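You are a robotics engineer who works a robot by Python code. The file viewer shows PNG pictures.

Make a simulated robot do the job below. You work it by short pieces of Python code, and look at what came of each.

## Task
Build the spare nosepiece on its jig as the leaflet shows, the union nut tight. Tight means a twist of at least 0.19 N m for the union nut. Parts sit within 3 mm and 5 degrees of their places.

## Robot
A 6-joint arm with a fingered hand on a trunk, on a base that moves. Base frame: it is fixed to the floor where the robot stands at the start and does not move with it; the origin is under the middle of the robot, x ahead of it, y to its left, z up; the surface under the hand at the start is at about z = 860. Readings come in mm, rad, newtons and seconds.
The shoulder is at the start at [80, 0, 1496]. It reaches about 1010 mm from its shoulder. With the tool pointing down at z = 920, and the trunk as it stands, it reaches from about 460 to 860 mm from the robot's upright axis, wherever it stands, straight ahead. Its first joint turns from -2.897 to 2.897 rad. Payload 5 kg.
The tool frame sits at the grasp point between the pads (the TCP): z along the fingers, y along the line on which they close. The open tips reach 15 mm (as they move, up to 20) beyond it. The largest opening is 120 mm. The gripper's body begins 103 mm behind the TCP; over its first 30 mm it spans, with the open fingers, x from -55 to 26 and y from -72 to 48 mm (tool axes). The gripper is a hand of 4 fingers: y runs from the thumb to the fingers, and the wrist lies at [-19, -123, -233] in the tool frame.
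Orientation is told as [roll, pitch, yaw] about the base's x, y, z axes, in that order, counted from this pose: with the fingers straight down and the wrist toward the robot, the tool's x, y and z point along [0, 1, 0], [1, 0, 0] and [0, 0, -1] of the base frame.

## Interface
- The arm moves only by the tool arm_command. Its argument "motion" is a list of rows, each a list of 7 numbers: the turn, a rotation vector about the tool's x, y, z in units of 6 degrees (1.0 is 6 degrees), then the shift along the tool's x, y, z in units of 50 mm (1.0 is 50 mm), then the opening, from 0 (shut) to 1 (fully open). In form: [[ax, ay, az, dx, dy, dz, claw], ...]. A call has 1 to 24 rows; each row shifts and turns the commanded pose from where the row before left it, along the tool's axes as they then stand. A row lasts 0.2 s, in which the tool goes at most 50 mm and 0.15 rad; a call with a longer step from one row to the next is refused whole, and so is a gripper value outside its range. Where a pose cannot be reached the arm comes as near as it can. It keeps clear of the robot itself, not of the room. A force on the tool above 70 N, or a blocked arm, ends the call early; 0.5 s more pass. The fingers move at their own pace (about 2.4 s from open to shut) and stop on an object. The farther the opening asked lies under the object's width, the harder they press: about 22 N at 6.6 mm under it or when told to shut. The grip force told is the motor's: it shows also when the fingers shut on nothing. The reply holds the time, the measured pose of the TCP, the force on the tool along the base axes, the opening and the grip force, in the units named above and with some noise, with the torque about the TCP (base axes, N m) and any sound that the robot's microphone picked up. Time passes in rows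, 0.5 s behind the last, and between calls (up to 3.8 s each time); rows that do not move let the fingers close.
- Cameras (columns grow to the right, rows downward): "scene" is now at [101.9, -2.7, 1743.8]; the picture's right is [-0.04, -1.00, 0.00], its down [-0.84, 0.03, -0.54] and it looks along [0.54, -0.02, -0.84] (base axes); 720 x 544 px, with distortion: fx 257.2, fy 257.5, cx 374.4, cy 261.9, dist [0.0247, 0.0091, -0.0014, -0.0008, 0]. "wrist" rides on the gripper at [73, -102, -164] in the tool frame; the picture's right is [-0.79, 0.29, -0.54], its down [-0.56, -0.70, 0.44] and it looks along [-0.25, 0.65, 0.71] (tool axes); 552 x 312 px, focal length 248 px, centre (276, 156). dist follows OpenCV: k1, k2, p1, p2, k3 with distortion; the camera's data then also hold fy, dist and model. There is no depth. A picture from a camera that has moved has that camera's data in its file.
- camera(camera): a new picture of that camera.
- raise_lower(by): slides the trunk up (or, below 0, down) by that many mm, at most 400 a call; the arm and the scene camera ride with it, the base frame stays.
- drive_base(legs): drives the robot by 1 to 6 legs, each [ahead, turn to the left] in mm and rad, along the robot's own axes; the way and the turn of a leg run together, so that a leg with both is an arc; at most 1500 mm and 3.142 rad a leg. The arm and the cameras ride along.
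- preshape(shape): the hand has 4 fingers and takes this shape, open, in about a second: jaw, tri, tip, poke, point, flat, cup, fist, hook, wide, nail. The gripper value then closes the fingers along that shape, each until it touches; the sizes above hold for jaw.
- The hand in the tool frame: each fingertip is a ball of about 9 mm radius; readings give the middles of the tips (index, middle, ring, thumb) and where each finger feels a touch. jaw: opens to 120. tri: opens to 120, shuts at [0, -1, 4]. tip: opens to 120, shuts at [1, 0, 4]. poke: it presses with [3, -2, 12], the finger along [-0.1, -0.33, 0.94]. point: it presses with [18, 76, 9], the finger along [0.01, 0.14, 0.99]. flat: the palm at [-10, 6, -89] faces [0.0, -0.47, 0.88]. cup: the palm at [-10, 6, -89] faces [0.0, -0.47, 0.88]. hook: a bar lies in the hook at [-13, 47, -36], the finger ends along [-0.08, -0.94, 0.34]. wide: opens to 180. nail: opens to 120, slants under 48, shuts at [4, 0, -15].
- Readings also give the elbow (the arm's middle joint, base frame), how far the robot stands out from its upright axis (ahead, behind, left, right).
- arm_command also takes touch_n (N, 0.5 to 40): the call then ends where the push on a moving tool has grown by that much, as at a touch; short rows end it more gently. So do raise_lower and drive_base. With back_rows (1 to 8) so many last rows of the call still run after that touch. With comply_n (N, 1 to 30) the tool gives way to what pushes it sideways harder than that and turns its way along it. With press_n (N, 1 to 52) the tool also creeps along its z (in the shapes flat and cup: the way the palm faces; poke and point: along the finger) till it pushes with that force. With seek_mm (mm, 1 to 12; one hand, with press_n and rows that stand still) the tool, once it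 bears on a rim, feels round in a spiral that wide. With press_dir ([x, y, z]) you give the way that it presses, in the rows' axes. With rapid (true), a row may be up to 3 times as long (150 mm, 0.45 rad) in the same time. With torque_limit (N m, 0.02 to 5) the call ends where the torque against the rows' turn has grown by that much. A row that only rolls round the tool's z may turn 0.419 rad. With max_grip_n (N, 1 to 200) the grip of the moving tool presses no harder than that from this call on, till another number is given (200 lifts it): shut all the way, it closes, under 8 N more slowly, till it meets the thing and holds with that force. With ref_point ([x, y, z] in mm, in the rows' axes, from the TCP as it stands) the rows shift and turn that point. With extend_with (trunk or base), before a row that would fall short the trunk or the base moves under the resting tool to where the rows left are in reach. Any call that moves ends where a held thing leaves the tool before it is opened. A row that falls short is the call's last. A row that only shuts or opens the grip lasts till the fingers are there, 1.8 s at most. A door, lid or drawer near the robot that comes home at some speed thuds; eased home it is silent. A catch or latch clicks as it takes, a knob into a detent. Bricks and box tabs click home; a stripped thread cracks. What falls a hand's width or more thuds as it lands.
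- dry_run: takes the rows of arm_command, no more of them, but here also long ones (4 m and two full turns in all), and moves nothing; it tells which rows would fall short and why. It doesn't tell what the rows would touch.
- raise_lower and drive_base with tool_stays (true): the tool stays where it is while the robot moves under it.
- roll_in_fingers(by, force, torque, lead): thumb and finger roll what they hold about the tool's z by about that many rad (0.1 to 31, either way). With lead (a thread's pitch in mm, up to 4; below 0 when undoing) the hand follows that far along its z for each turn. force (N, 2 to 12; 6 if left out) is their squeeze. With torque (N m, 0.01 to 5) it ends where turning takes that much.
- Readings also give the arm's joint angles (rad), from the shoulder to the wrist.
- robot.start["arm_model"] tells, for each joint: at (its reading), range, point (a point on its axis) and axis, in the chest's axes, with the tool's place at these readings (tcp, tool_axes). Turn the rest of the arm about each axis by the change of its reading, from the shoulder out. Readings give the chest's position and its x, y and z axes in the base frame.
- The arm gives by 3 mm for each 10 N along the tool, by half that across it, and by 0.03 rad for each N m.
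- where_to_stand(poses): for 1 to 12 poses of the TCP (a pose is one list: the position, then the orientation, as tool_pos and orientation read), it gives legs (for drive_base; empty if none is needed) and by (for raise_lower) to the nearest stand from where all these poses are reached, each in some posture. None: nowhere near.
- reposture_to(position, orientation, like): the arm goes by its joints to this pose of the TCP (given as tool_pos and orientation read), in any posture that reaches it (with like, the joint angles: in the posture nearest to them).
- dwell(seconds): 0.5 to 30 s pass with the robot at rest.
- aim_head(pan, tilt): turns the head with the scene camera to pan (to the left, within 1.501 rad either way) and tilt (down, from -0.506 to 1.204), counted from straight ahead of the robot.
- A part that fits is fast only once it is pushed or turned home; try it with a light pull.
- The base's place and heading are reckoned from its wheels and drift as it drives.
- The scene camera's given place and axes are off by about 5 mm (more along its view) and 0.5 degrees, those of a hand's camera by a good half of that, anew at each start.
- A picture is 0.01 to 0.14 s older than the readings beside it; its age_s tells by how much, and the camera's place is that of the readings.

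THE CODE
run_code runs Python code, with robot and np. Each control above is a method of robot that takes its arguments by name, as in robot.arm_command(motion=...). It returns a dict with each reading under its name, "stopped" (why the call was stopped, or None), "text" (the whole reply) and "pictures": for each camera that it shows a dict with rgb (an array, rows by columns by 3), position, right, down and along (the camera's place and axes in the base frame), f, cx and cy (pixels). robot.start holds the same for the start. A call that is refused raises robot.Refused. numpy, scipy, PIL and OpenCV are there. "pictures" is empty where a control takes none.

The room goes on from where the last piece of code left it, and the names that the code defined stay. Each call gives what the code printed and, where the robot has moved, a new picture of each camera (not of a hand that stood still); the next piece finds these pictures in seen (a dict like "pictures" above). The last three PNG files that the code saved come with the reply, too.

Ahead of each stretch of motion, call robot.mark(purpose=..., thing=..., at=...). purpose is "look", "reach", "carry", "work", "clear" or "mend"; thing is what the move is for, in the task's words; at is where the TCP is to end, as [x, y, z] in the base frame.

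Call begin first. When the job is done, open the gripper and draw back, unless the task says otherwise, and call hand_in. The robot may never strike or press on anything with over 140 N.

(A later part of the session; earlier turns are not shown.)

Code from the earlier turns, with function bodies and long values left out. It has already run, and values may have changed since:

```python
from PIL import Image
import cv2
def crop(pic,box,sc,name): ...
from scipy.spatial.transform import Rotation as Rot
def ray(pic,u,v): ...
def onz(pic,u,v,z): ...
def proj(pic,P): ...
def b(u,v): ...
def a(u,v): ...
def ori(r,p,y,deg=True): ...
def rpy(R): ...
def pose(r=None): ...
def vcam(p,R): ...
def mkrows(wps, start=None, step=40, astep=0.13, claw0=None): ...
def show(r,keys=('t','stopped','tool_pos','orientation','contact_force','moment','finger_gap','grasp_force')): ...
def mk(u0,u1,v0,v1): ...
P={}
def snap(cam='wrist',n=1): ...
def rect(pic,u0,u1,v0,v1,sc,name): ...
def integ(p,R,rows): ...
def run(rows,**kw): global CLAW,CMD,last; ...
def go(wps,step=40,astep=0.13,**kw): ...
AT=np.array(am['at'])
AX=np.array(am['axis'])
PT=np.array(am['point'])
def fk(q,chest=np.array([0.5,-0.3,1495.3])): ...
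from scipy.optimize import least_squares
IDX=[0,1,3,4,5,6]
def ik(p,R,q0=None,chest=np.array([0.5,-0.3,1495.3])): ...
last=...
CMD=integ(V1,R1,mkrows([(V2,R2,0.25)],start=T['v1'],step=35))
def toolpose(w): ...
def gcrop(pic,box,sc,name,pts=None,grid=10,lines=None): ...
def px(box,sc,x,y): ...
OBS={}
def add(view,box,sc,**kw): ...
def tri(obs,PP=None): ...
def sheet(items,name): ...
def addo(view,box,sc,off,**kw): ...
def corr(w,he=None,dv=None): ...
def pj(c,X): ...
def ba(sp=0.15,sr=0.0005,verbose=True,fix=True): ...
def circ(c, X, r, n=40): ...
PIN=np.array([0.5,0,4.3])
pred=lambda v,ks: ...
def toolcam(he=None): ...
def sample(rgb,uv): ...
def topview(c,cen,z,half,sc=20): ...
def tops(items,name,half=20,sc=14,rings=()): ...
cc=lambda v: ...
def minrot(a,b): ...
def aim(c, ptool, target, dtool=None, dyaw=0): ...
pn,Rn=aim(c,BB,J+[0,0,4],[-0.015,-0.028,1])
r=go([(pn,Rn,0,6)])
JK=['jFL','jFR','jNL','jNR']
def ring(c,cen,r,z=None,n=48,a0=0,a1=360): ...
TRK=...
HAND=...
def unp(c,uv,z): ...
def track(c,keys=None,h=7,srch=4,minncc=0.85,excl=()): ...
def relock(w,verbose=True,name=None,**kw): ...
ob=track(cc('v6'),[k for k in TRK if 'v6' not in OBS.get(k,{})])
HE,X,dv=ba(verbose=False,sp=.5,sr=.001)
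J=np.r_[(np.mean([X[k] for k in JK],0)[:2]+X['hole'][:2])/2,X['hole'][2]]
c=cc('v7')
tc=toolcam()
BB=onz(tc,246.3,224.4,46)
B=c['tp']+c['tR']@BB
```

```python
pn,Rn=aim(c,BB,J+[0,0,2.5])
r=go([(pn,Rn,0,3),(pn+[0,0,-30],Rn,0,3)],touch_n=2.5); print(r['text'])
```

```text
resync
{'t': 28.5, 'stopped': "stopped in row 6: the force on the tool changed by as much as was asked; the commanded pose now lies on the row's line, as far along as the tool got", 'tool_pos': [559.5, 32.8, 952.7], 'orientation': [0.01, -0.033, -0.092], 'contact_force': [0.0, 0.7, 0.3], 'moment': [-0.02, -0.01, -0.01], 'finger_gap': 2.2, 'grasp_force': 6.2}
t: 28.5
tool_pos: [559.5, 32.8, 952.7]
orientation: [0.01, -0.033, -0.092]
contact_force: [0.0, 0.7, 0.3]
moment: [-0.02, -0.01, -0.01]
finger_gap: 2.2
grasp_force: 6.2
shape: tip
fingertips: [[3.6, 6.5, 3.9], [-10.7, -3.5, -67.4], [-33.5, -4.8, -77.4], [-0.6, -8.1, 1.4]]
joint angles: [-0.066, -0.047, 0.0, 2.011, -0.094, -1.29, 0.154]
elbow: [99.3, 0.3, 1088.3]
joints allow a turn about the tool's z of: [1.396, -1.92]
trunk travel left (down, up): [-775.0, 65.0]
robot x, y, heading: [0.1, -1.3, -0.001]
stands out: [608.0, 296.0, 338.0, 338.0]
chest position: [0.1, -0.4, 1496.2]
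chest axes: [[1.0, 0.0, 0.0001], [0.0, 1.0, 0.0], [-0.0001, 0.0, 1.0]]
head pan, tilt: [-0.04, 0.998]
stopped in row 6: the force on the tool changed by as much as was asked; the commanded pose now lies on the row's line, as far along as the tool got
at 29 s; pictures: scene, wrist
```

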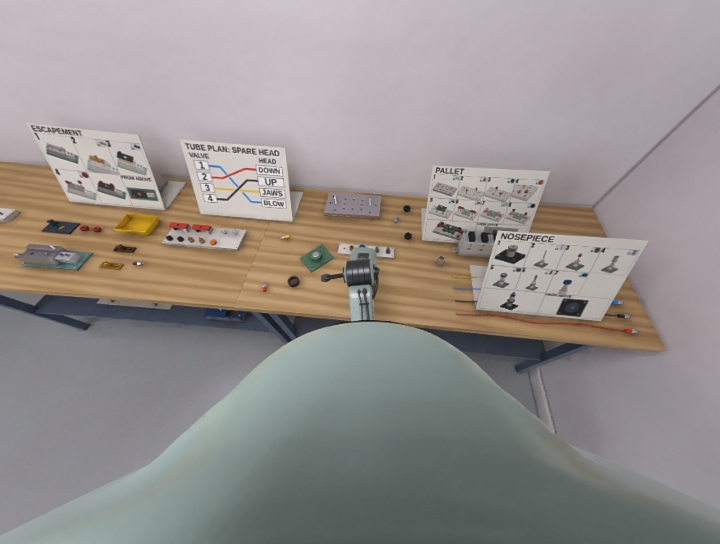

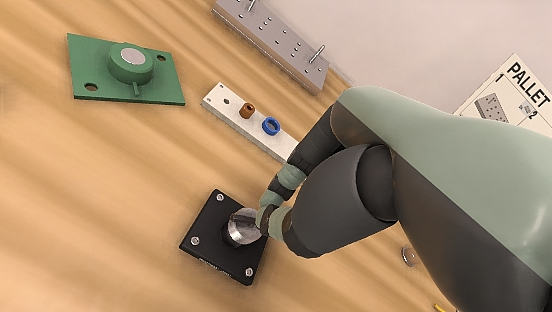

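```python
P['v8']=seen['wrist']; c=relock(P['v8'],name='v8',excl=['jFR']); print(c['tp'],rpy(c['tR']))
gcrop(P['v8'],(205,175,315,265),12,'a.png',lines=[ring(c,J,4.5),ring(c,J,15.3)])
gcrop(P['v8'],(205,175,315,265),12,'c.png')
gcrop(seen['scene'],(310,235,410,315),12,'b.png')
```

```text
relock 23 [-0.035 -1.451  0.282] [-0.113 -0.693  0.81 ] rms 0.25 {'jFL': [0.1, -0.1], 'jNL': [0.0, 0.0], 'cFL': [0.1, 0.1], 'g3': [0.6, 0.1], 'g4': [0.9, -0.2], 'gc': [0.5, 0.7]}
[559.671  32.805 952.75 ] [ 0.011 -0.034 -0.089]
at 29 s; pictures: a.png, c.png, b.png
```

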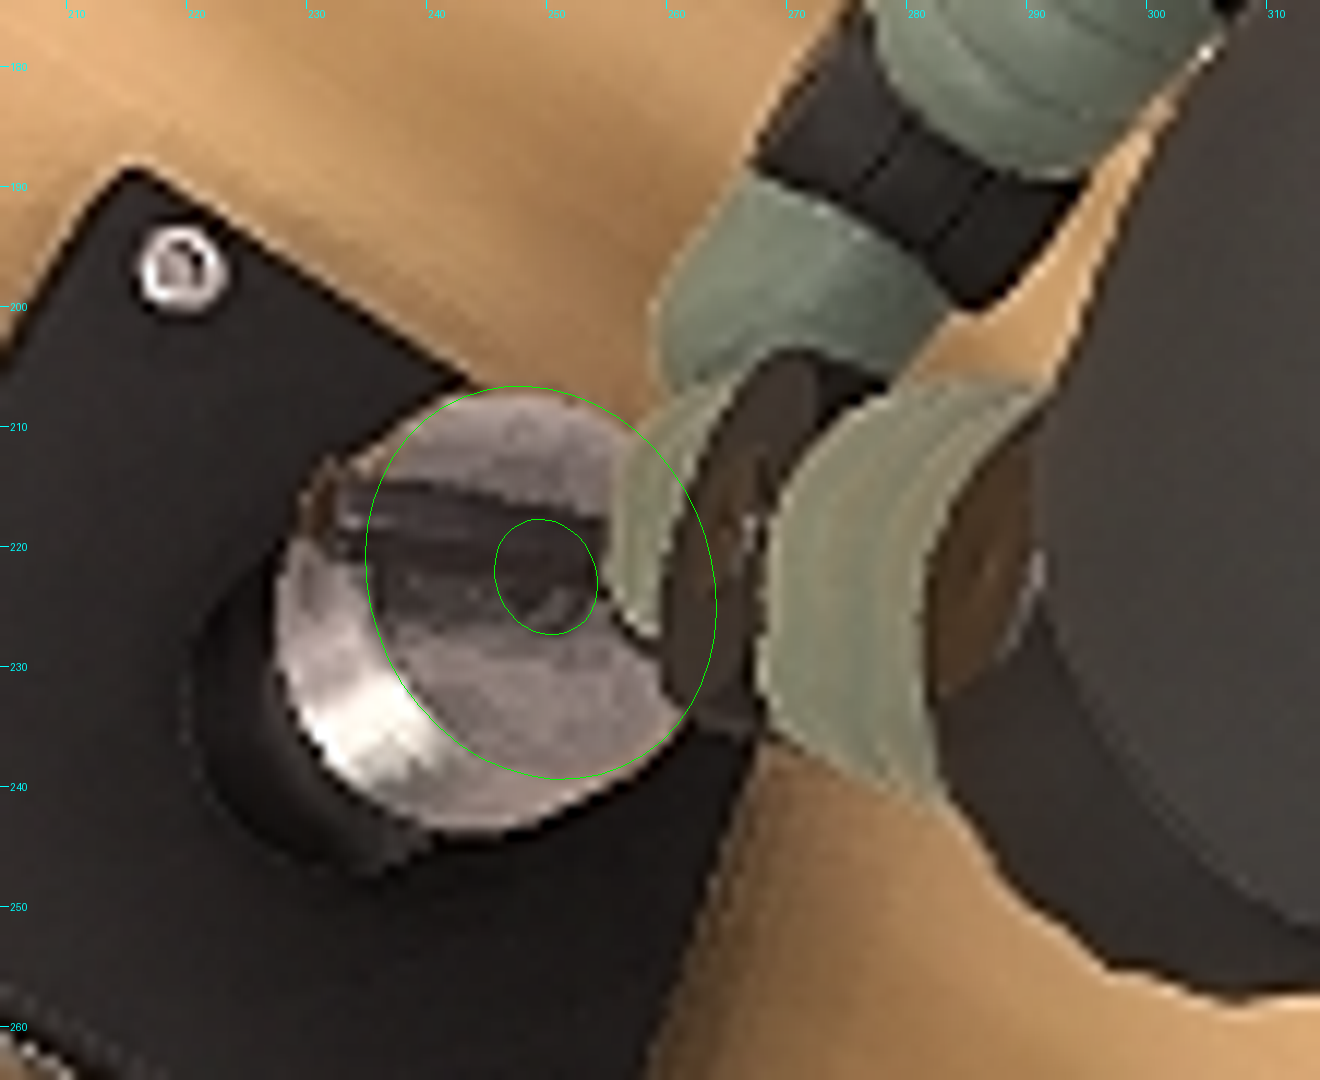

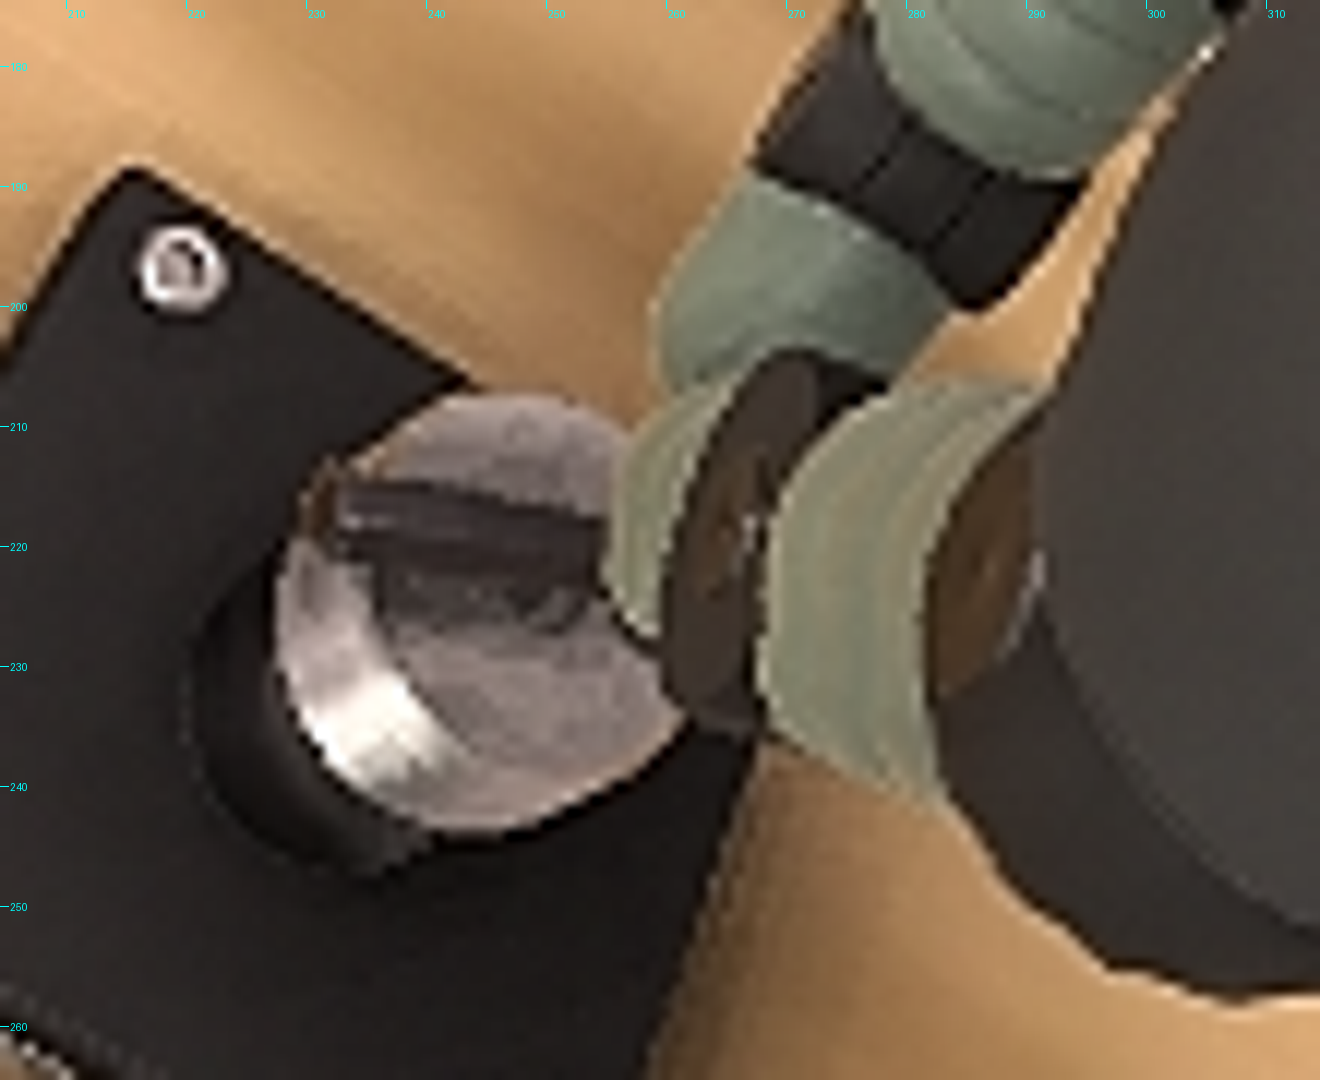

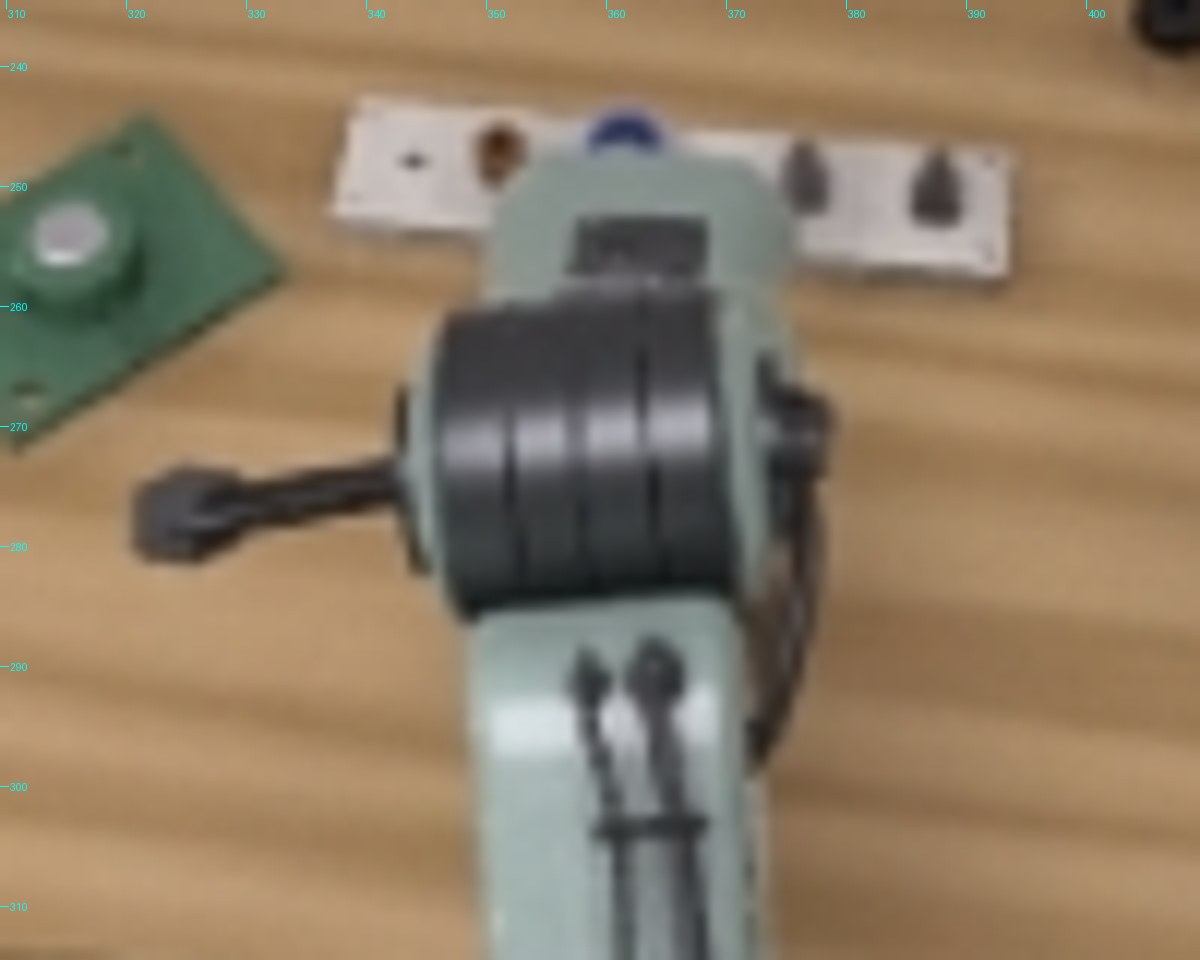

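```python
print(unp(c,np.array([[232,217.5],[255,220.]]),916.5)-J)
robot.mark(purpose='mend',thing='bit',at=[552,-22,1000])
r=go([(CMD[0]+[0,0,22],None,0.0,8),((552,-22,1000),ori(0,0,-7),0.25,20)]); print(r['text'])
```

```text
[[-4.89  19.305  3.703]
 [ 2.572 -2.592  3.703]]
{'t': 30.7, 'stopped': None, 'tool_pos': [553.5, -23.9, 1001.1], 'orientation': [0.007, 0.003, -0.12], 'contact_force': [0.6, -0.8, 0.0], 'moment': [0.01, 0.03, -0.02], 'finger_gap': 25.9, 'grasp_force': 0.1}
t: 30.7
tool_pos: [553.5, -23.9, 1001.1]
orientation: [0.007, 0.003, -0.12]
contact_force: [0.6, -0.8, 0.0]
moment: [0.01, 0.03, -0.02]
finger_gap: 25.9
grasp_force: 0.1
shape: tip
fingertips: [[1.1, 23.5, 4.8], [-11.5, -5.0, -56.6], [-33.5, -7.8, -64.7], [-0.2, -23.8, 2.7]]
joint angles: [0.084, 0.007, 0.0, 2.115, -0.016, -1.48, 0.035]
elbow: [121.4, -2.0, 1087.1]
joints allow a turn about the tool's z of: [1.222, -1.396]
trunk travel left (down, up): [-775.0, 65.0]
robot x, y, heading: [0.1, -1.3, -0.001]
stands out: [610.0, 296.0, 338.0, 338.0]
chest position: [0.5, -0.7, 1496.2]
chest axes: [[1.0, 0.0, -0.0002], [0.0, 1.0, 0.0002], [0.0002, -0.0002, 1.0]]
head pan, tilt: [-0.04, 0.998]
at 31 s; pictures: scene, wrist
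```

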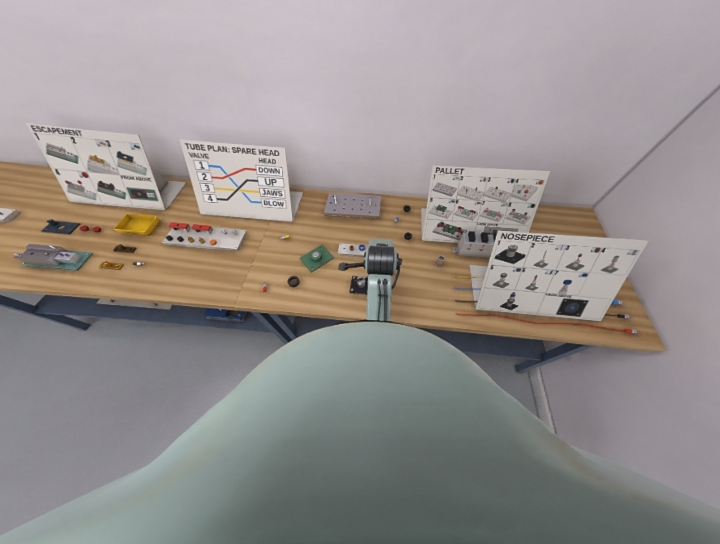

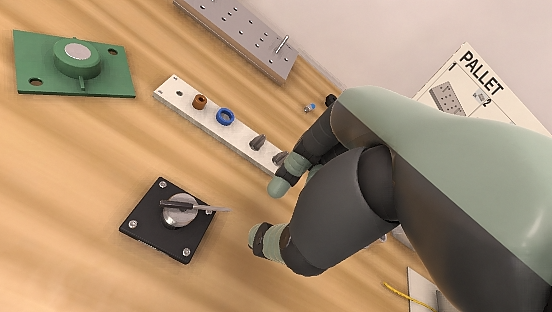

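```python
c=relock(seen['wrist'],name='v9',excl=['jFR']); print(c['tp'],rpy(c['tR']),CMD[0],rpy(CMD[1]))
gcrop(P['v9'],(145,180,245,240),14,'a.png')
tops([(c,J+[5,-18,0],916.3)],'b.png',half=50,sc=12)
tops([(cc('v8'),J+[5,-18,0],916.3)],'c.png',half=50,sc=12)
```

```text
relock 22 [-0.058  0.396 -0.374] [-0.314 -0.065  0.734] rms 0.14 {'jFL': [0.1, 0.0], 'jNL': [0.0, -0.1], 'jNR': [-0.1, -0.2], 'cFL': [0.0, -0.0]}
[ 553.959  -23.507 1000.668] [ 0.008  0.004 -0.118] [ 552.  -22. 1000.] [ 0.     0.    -0.122]
at 31 s; pictures: a.png, b.png, c.png
```

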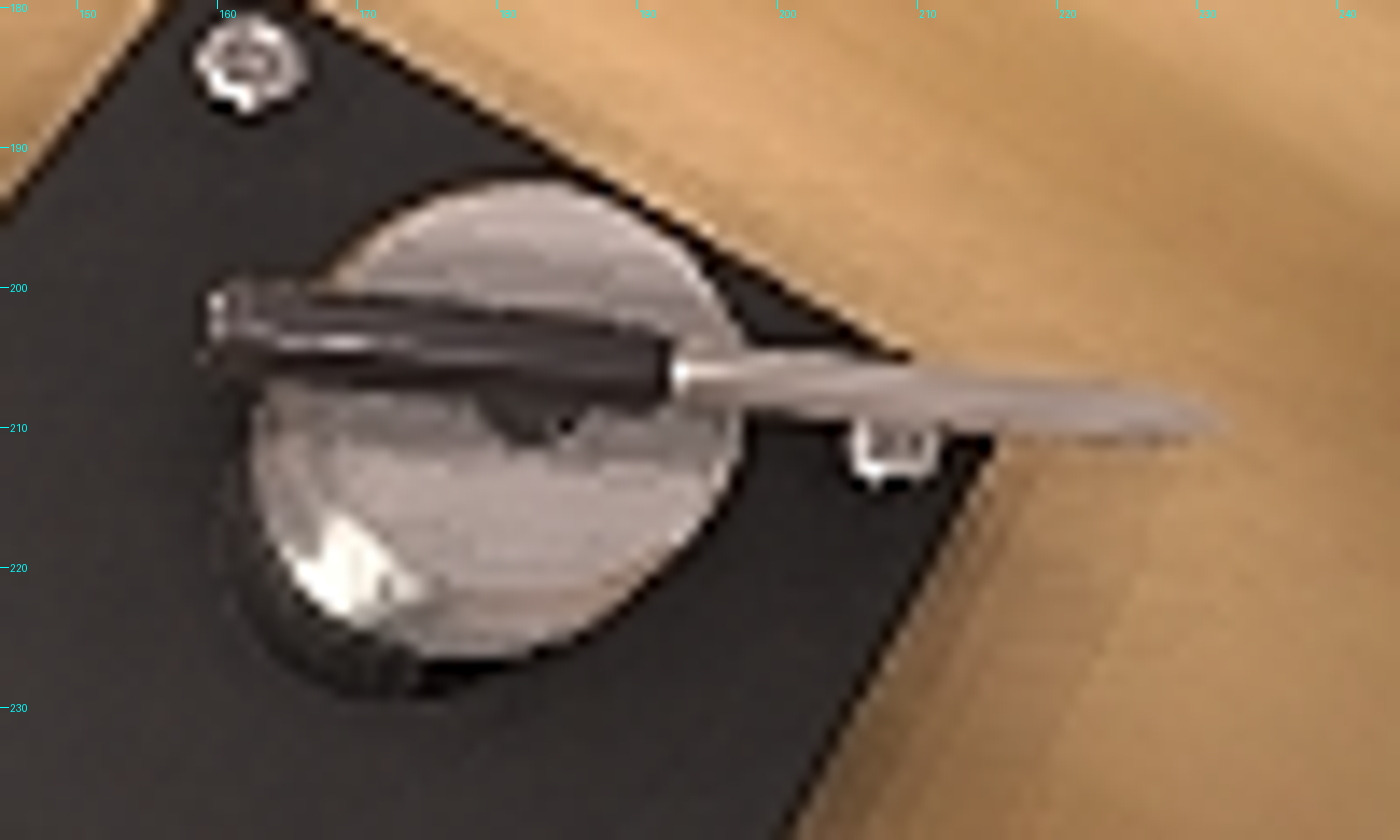

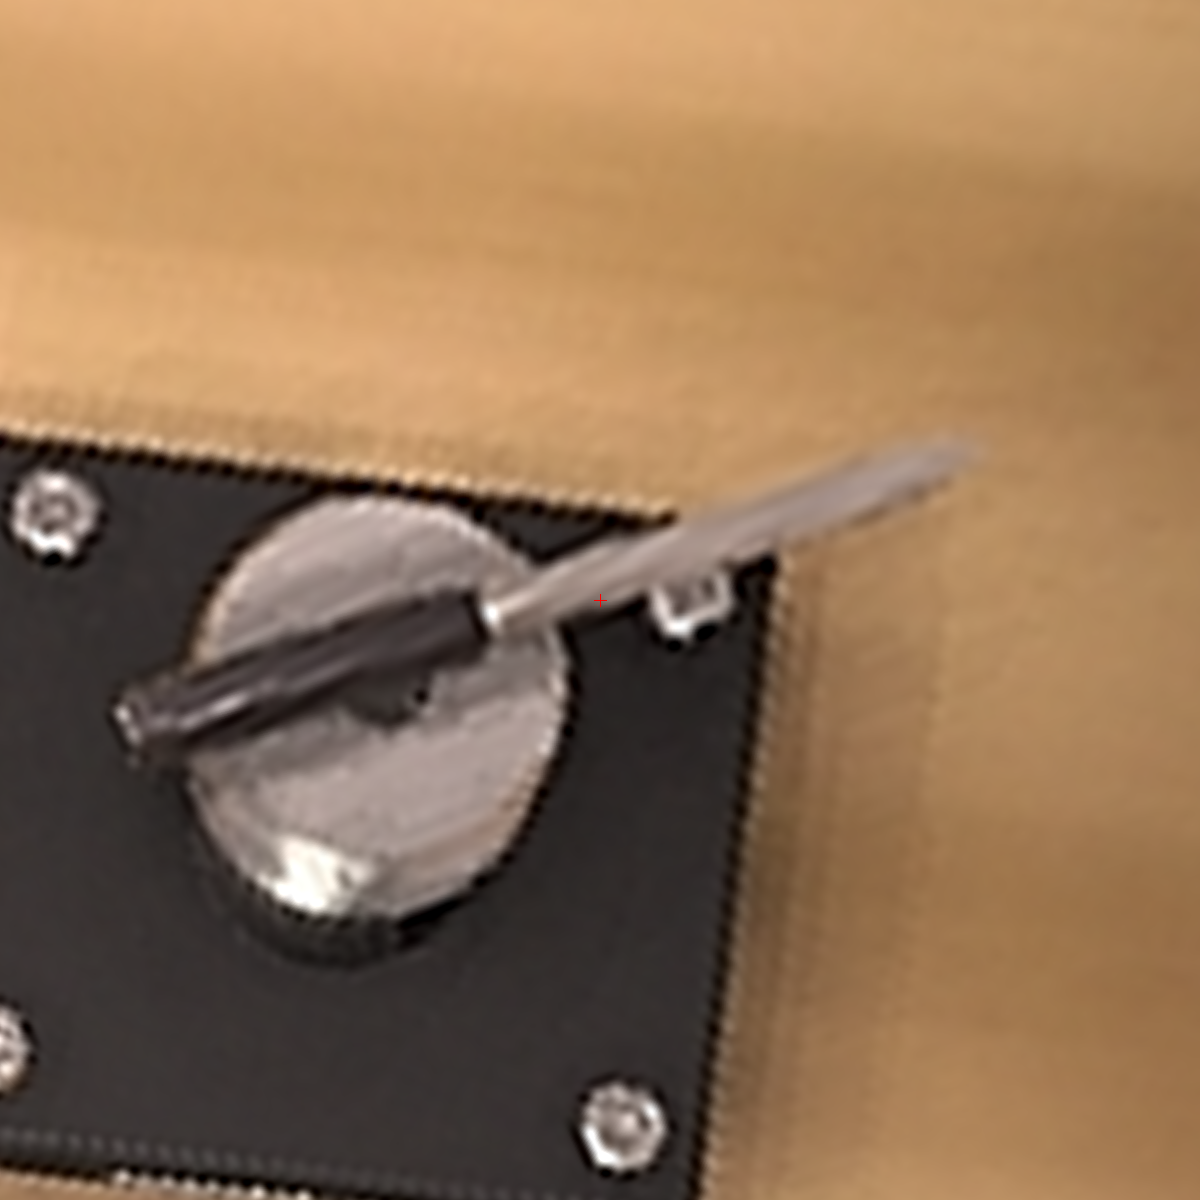

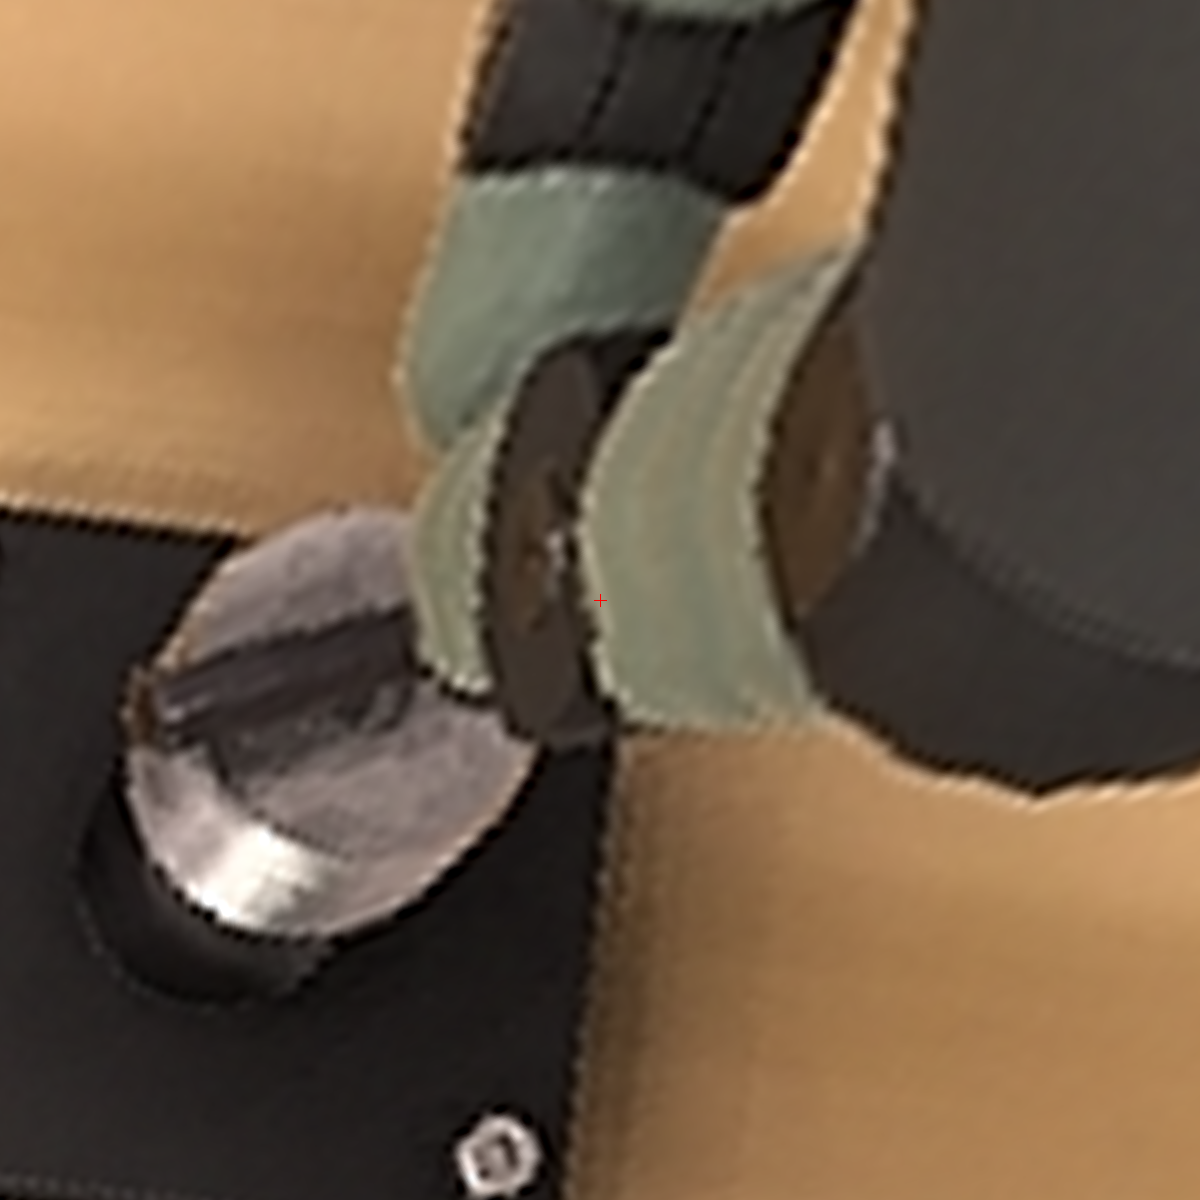

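```python
tops([(cc(v),J,J[2]) for v in('v1','v2','v6')],'a.png',half=8,sc=32)
def near(pic,box,sc):
    im=Image.fromarray(pic['rgb']).crop(box); return im.resize((im.width*sc,im.height*sc),Image.NEAREST)
S=Image.new('RGB',(1500,600))
S.paste(near(P['v1'],(33,197,59,217),24),(0,0)); S.paste(near(P['v2'],(173,251,191,269),24),(630,0)); S.paste(near(P['v6'],(226,219,243,236),24),(1070,0)); S.save('b.png')
crop(P['wA'],(135,42,172,80),25,'c.png')
```

```text
at 31 s; pictures: a.png, b.png, c.png
```

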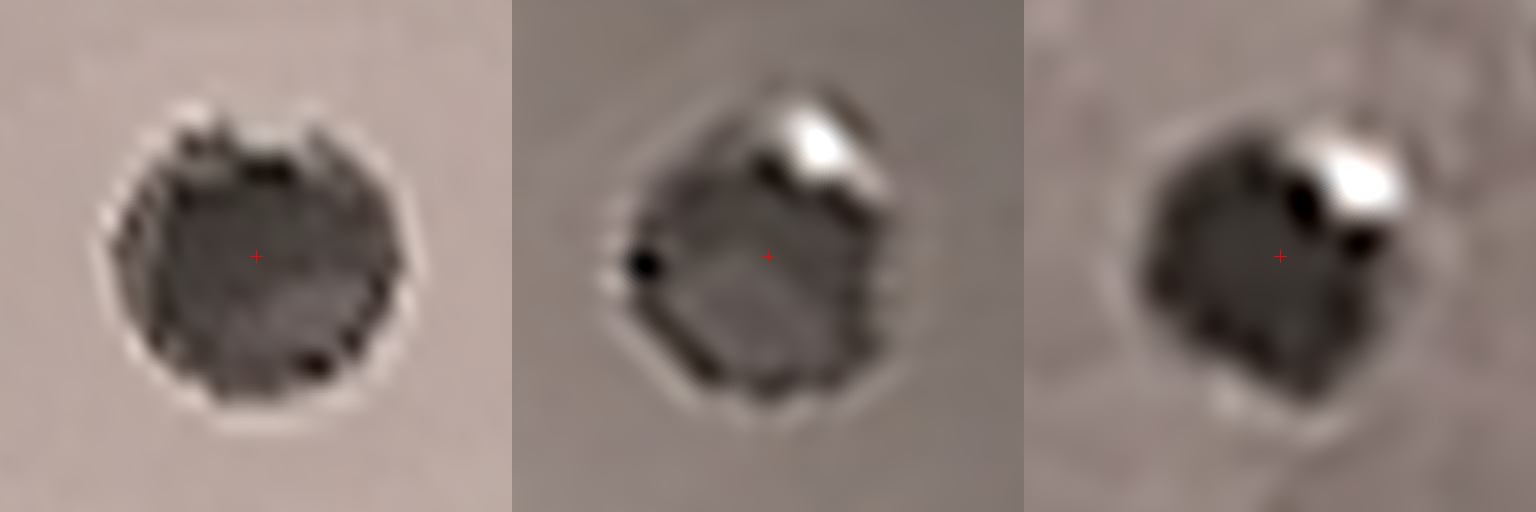

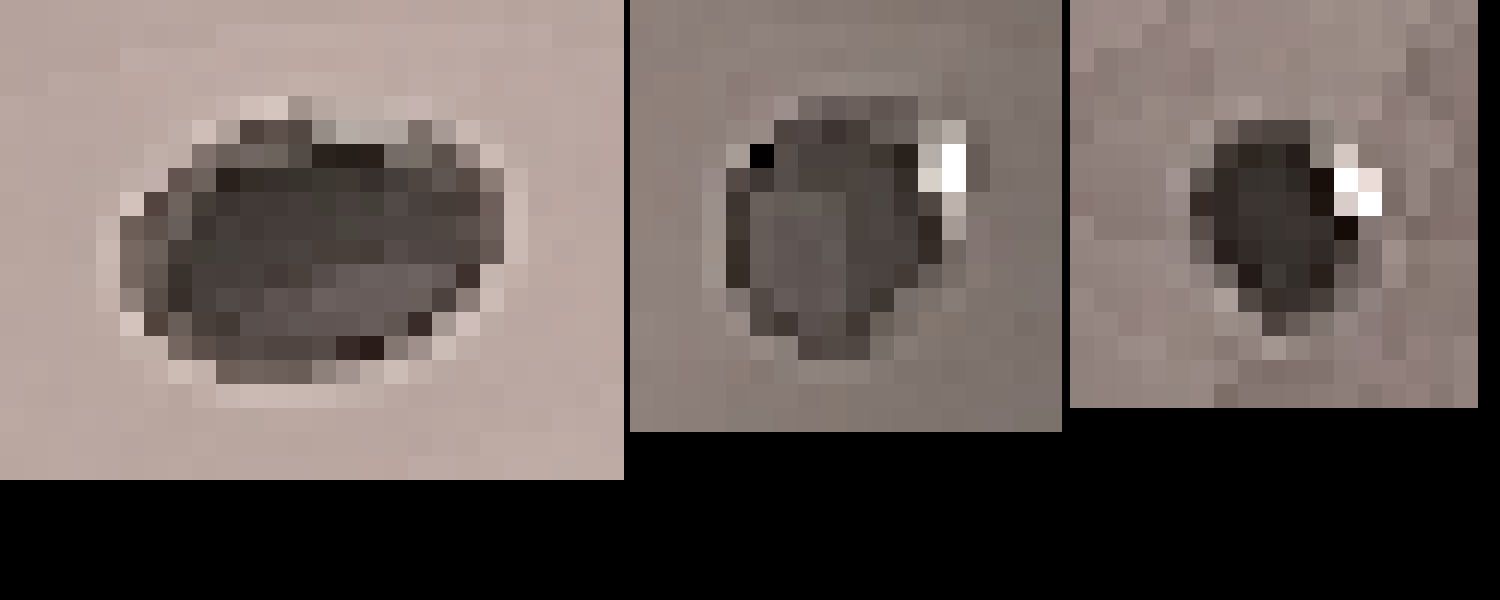

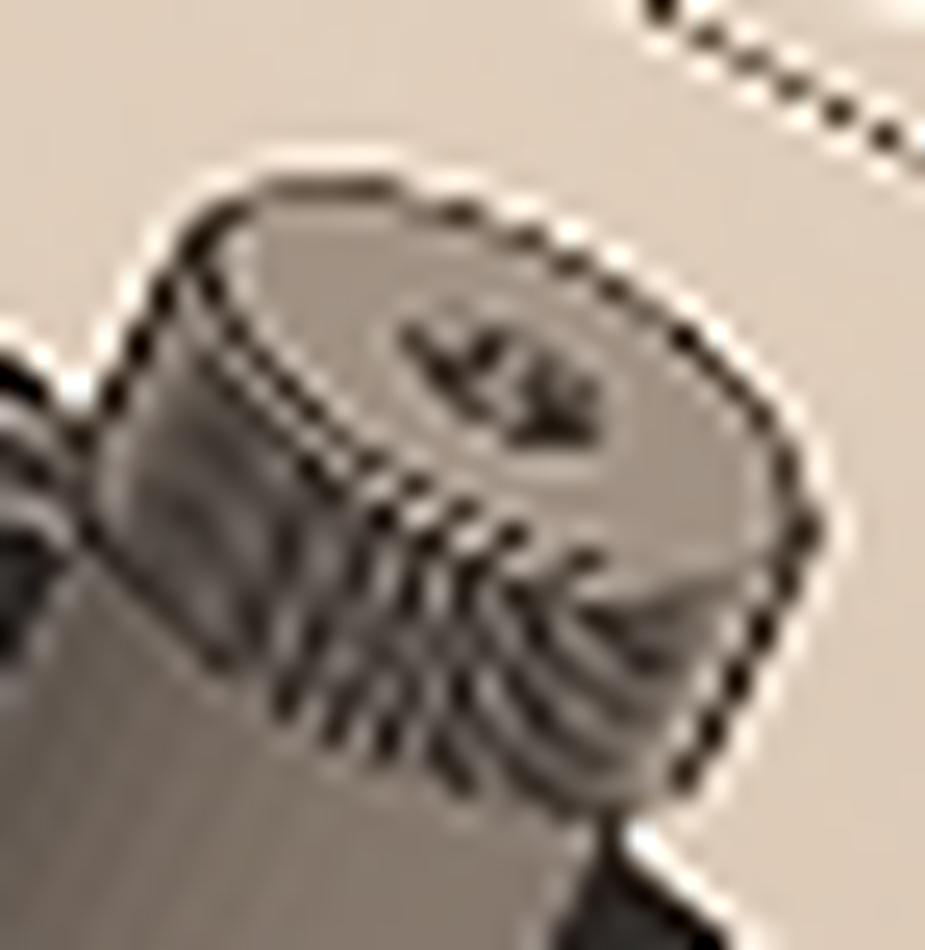

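```python
def tv(x,y,cen=J+[5,-18,0],half=50,sc=12,z=916.0): return np.array([cen[0]-(y-half*sc)/sc,cen[1]-(x-half*sc)/sc,z])
c=cc('v9'); zb=J[2]+3.2
A_=unp(c,np.array([160.3,202.7]),zb); Sh=unp(c,np.array([192.5,205.8]),zb); Tp=unp(c,np.array([232.0,209.6]),zb); Md=unp(c,np.array([215,208.1]),zb)
print(A_,Sh,Md,Tp,np.linalg.norm(Tp-A_),np.linalg.norm(Sh-A_))
t_=(Tp-A_)/np.linalg.norm(Tp-A_); yawb=np.degrees(np.arctan2(t_[1],t_[0]))+90; print(yawb)
G=A_+t_*((J-A_)@t_+24); print(G,np.linalg.norm(G-A_))
Ry=lambda a:Rot.from_euler('y',a,degrees=True).as_matrix()
def links(q,chest=np.array([0.5,-0.3,1495.3])):
    out=[]
    for j in(3,5):
        p=PT[j].copy()
        for i in range(j-1,-1,-1):
            if i!=2: p=PT[i]+Rot.from_rotvec(AX[i]/np.linalg.norm(AX[i])*(q[i]-AT[i])).apply(p-PT[i])
        out.append((p+chest).round())
    return out
for al in(45,55,60,65,70):
    R=ori(0,0,yawb)@Ry(al); q=np.array(last['joint angles'])
    for f_ in np.linspace(0.2,1,5): q,e=ik(G-R@PIN,ori(0,0,yawb)@Ry(al*f_),q)
    print(al,q[IDX].round(2),round(e,1),links(q),np.degrees(rpy(R)).round())
    for yw in(-20,0,18):
        q,e=ik(J+[0,0,50],ori(0,0,yw)@Ry(al-90)); print('    ins',yw,q[IDX].round(2),round(e,1))
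```

```text
[554.198  52.65  915.997] [563.934  23.552 915.997] [571.384   0.824 915.997] [577.753 -17.737 915.997] 74.22351153561502 30.68381752683275
18.50283492485039
[568.656   9.445 915.997] 45.560165304549415
45 [ 0.44  0.24  1.33  0.97 -1.52 -0.51] 0.0 [array([ 202.,  -58., 1109.]), array([ 510., -202., 1070.])] [45.  0. 19.]
    ins -20 [-0.48  0.22  1.56 -0.98 -1.7   0.37] 0.0
    ins 0 [-0.47  0.06  1.77 -0.9  -1.45  0.13] 0.0
    ins 18 [-0.41 -0.08  1.92 -0.73 -1.19 -0.14] 0.0
55 [ 0.47  0.31  1.13  1.09 -1.56 -0.54] 0.0 [array([ 222.,  -73., 1119.]), array([ 517., -225., 1036.])] [55.  0. 19.]
    ins -20 [-0.43  0.17  1.7  -0.85 -1.66  0.39] 0.0
    ins 0 [-0.4   0.04  1.87 -0.72 -1.43  0.11] 0.0
    ins 18 [-0.31 -0.07  1.99 -0.51 -1.22 -0.21] 0.0
60 [ 0.49  0.34  1.02  1.15 -1.57 -0.56] 0.0 [array([ 234.,  -82., 1125.]), array([ 521., -234., 1017.])] [60.  0. 19.]
    ins -20 [-0.4   0.15  1.76 -0.78 -1.64  0.4 ] 0.0
    ins 0 [-0.35  0.02  1.91 -0.63 -1.42  0.1 ] 0.0
    ins 18 [-0.26 -0.06  2.01 -0.4  -1.24 -0.24] 0.0
65 [ 0.5   0.39  0.89  1.2  -1.59 -0.59] 0.0 [array([ 247.,  -91., 1133.]), array([ 523., -242.,  998.])] [65.  0. 19.]
    ins -20 [-0.37  0.12  1.82 -0.71 -1.61  0.41] 0.0
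    ins 0 [-0.31  0.02  1.94 -0.54 -1.41  0.09] 0.0
    ins 18 [-0.21 -0.05  2.02 -0.29 -1.26 -0.27] 0.0
70 [ 0.51  0.44  0.74  1.26 -1.6  -0.63] 0.0 [array([ 263., -102., 1144.]), array([ 525., -248.,  978.])] [70.  0. 19.]
    ins -20 [-0.33  0.1   1.87 -0.63 -1.58  0.43] 0.0
    ins 0 [-0.26  0.01  1.97 -0.44 -1.4   0.08] 0.0
    ins 18 [-0.15 -0.04  2.03 -0.18 -1.29 -0.29] 0.0
at 31 s; pictures: none, as the robot has not moved
```

```python
Rk=ori(0,0,yawb)@Ry(60)
PIN=np.array([1.0,-0.4,4.0])
pk=G-Rk@PIN
robot.mark(purpose='mend',thing='bit',at=pk.tolist())
wps=[(pk+t_*12+[0,0,24],Rk,0.22)]
print(robot.dry_run(motion=mkrows(wps,start=CMD,step=20,astep=0.11))['text'])
r=go(wps,step=20,astep=0.11); print(r['fingertips'])
```

```text
every row is in reach
fingertips at the last pose, as now bent (base frame): [[595.0, 6.0, 940.0], [588.0, -58.0, 960.0], [591.0, -77.0, 945.0], [551.0, -11.0, 940.0]]
{'t': 33.5, 'stopped': None, 'tool_pos': [575.1, -6.1, 939.8], 'orientation': [1.054, 0.001, 0.328], 'contact_force': [-0.2, 0.0, 0.1], 'moment': [0.0, 0.0, 0.0], 'finger_gap': 26.2, 'grasp_force': 0.1}
[[1.3, 22.3, 4.7], [-10.9, -4.7, -56.2], [-33.5, -7.8, -64.7], [0.5, -23.1, 3.0]]
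at 33 s; pictures: scene, wrist
```

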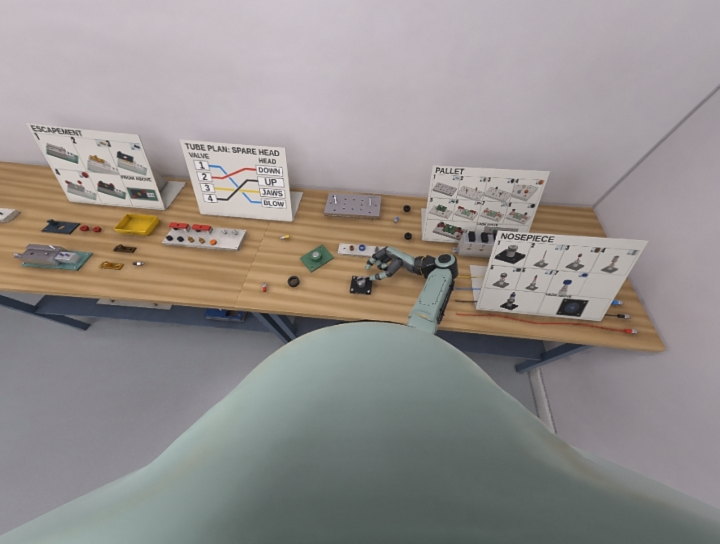

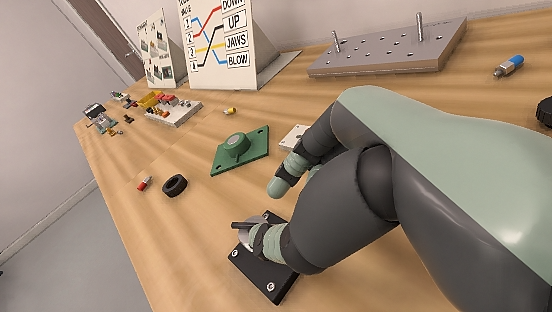

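```python
c=relock(seen['wrist'],name='v10',excl=['jFR'],minncc=0.8); print(c['tp'],rpy(c['tR']),CMD[0],rpy(CMD[1]))
tips=[c['tp']+c['tR']@np.array(t) for t in last['fingertips']]
gcrop(P['v10'],(170,150,310,290),9,'a.png',lines=[ring(c,J,15.3),circ(c,tips[0],8.5),circ(c,tips[3],8.5)],pts=pj(c,np.array([A_,Sh,G,Tp]+[X[k] for k in JK])))
```

```text
relock 17 [0.484 3.05  0.168] [0.542 2.433 0.841] rms 0.3 {'jNR': [0.2, -0.2], 'g2': [-0.7, 0.2], 'g4': [-0.9, -0.2], 'gh2': [0.7, 0.0]}
[574.097  -3.077 941.588] [1.056 0.002 0.329] [574.102  -5.567 941.131] [1.047 0.    0.323]
at 33 s; pictures: a.png
```

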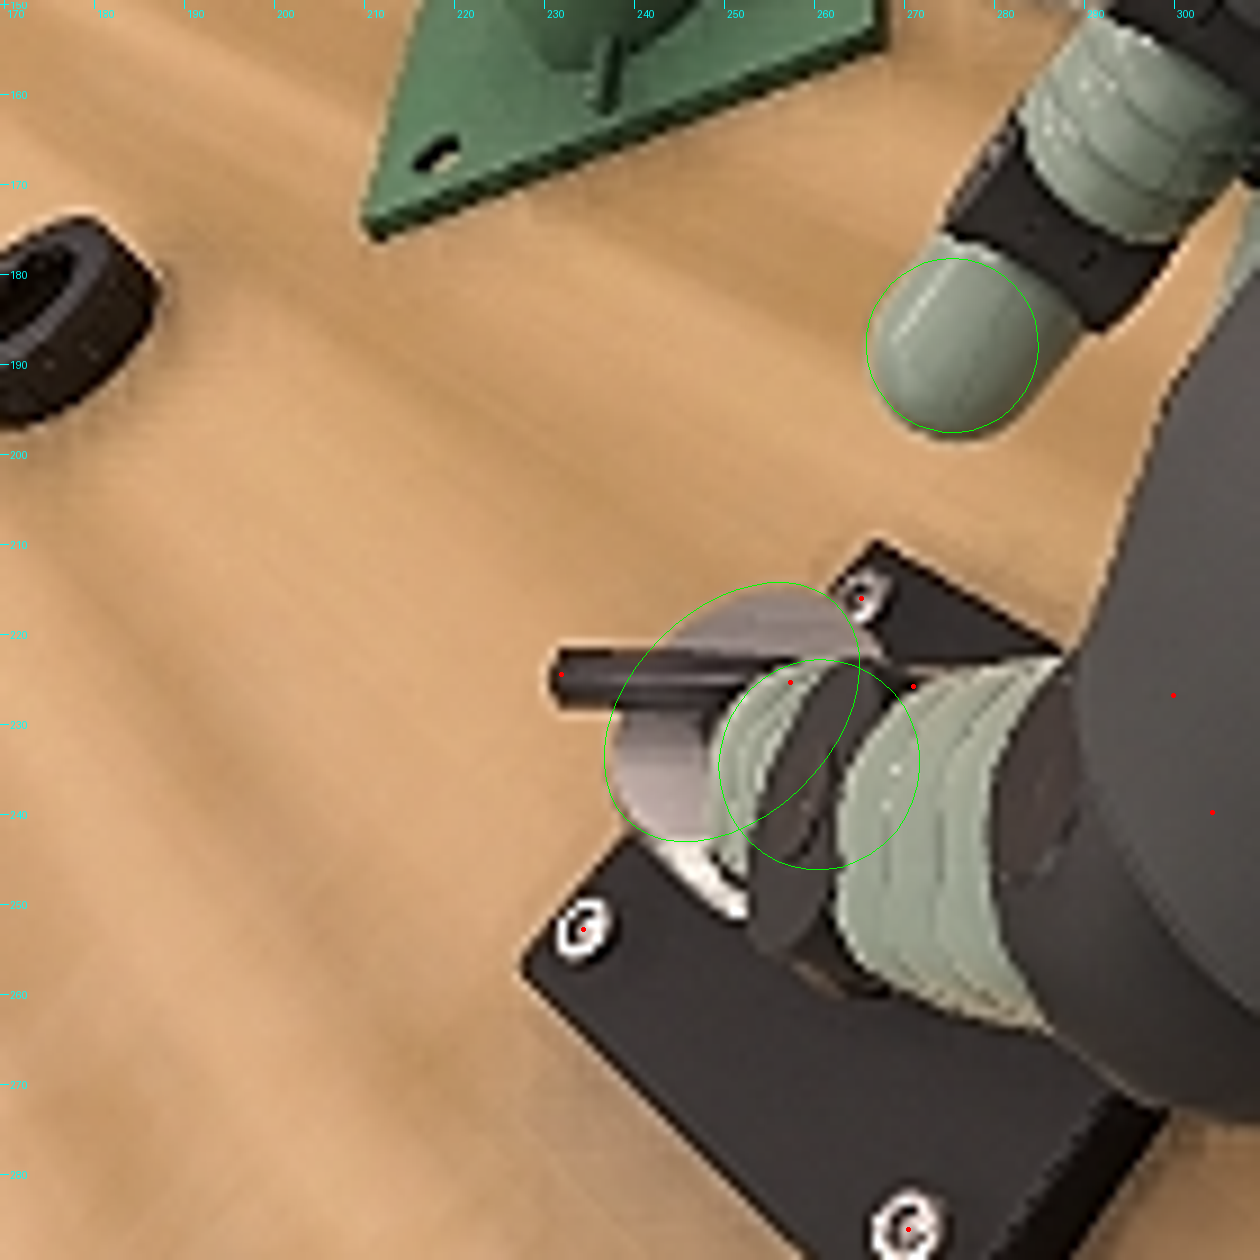

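```python
add('v10',(170,150),9,jNL=(583,929),jNR=(907,1227),cFL=(877,538))
print([k for k in OBS if 'v10' in OBS[k]])
HE,X,dv=ba(verbose=False,sp=.5,sr=.001)
for v in dv: print(v,dv[v][:3],dv[v][3:]*1e3)
J=np.r_[(np.mean([X[k] for k in JK],0)[:2]+X['hole'][:2])/2,X['hole'][2]]; print(J,X['rcFL'],X['cFL'],X['g1'])
tc=toolcam(); print(pj(tc,np.array([[0.8,24.4,4.8],[1.3,22.3,4.7]])))
c=cc('v10'); print(c['tp'])
tops([(cc(v),J,J[2]) for v in('v1','v6','v10')],'b.png',rings=(4.5,15.5))
```

```text
['jNL', 'cFL', 'jNR', 'g1', 'g2', 'gh1', 'gh2', 'gc', 'p1', 'p2', 'p3', 'p4', 'p5', 'p6', 'p7', 'p8', 'p9', 'p10']
he [-0.608  2.393  1.453] [-0.306  0.162  0.282] [-0.374  0.   ] sd [0.662 0.695 0.641] rms px 0.16312927213975276 cost 114.44821741378274
v1 [0.441 0.646 0.018] [ 0.199 -0.189  0.274]
v10 [0.535 0.379 0.072] [0.657 0.973 0.283]
v2 [ 0.194  0.577 -0.05 ] [0.01  0.533 0.648]
v3 [ 0.318  0.469 -0.17 ] [-0.122  0.747 -0.866]
v4 [ 0.063 -0.717 -0.526] [ 0.191 -0.208 -0.416]
v6 [-0.294 -0.263  0.917] [ 0.241 -1.24  -0.617]
v7 [-0.649  0.077  0.178] [ 0.421  0.144 -0.265]
v8 [-0.199 -1.288  0.209] [-0.339 -0.829  0.608]
v9 [-0.168  0.476 -0.319] [-0.34   0.006  0.654]
w0 [ 0.071 -0.394  0.37 ] [-0.669 -0.966 -0.111]
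w1 [-0.334 -0.356 -0.585] [-0.659  1.086  0.192]
[560.888  30.82  910.673] [759.647 121.634 870.381] [600.258  65.676 870.808] [692.505 281.806 865.963]
[[276.276 185.912]
 [275.221 187.442]]
[574.148  -5.748 941.492]
at 33 s; pictures: b.png
```

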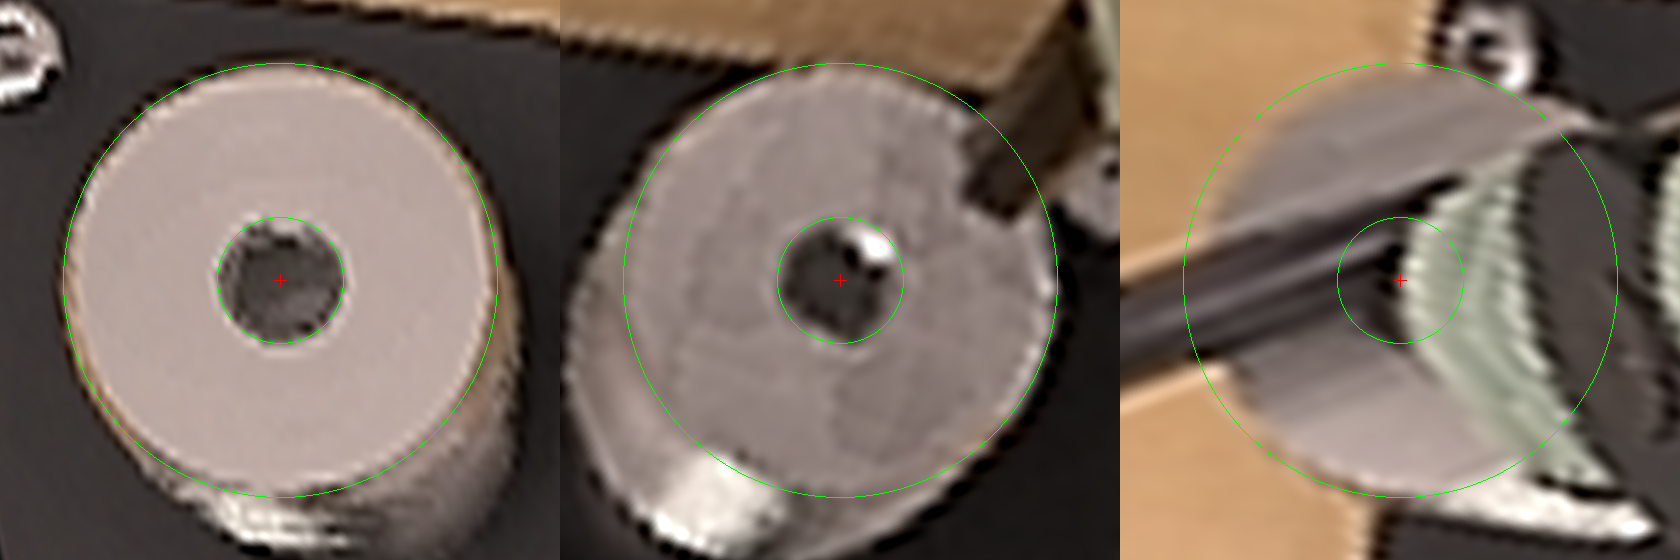

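```python
c=cc('v9'); zb=J[2]+3.1
A_=unp(c,np.array([160.3,202.7]),zb); Sh=unp(c,np.array([192.5,205.8]),zb); Tp=unp(c,np.array([232.0,209.6]),zb)
t_=(Tp-A_)/np.linalg.norm(Tp-A_); G=A_+t_*((J-A_)@t_+24); print(A_,Sh,Tp,G,np.linalg.norm(Tp-A_),np.linalg.norm(G-A_))
c=cc('v10'); print(pj(c,np.array([A_,Sh])),px((170,150),9,555,679))
pn,Rn=aim(c,PIN,G)
r=go([(pn+t_*2+[0,0,8],Rn,0.18,8),(pn,Rn,0.16,4)]); print(r['fingertips'],r.get('touch'))
```

```text
[555.288  51.655 913.773] [564.997  22.496 913.773] [578.774 -18.872 913.773] [569.675   8.451 913.773] 74.33500495357572 45.53696976217547
[[232.146 224.313]
 [257.625 225.197]] (231.16666666666666, 224.94444444444446)
{'t': 35.1, 'stopped': None, 'tool_pos': [572.8, 3.9, 914.5], 'orientation': [1.056, 0.003, 0.326], 'contact_force': [-0.4, 0.6, 0.0], 'moment': [-0.02, 0.01, 0.0], 'finger_gap': 19.8, 'grasp_force': 0.1}
[[2.3, 19.0, 3.9], [-11.0, -4.8, -55.7], [-33.5, -7.8, -64.7], [0.3, -20.2, 3.6]] None
at 35 s; pictures: scene, wrist
```

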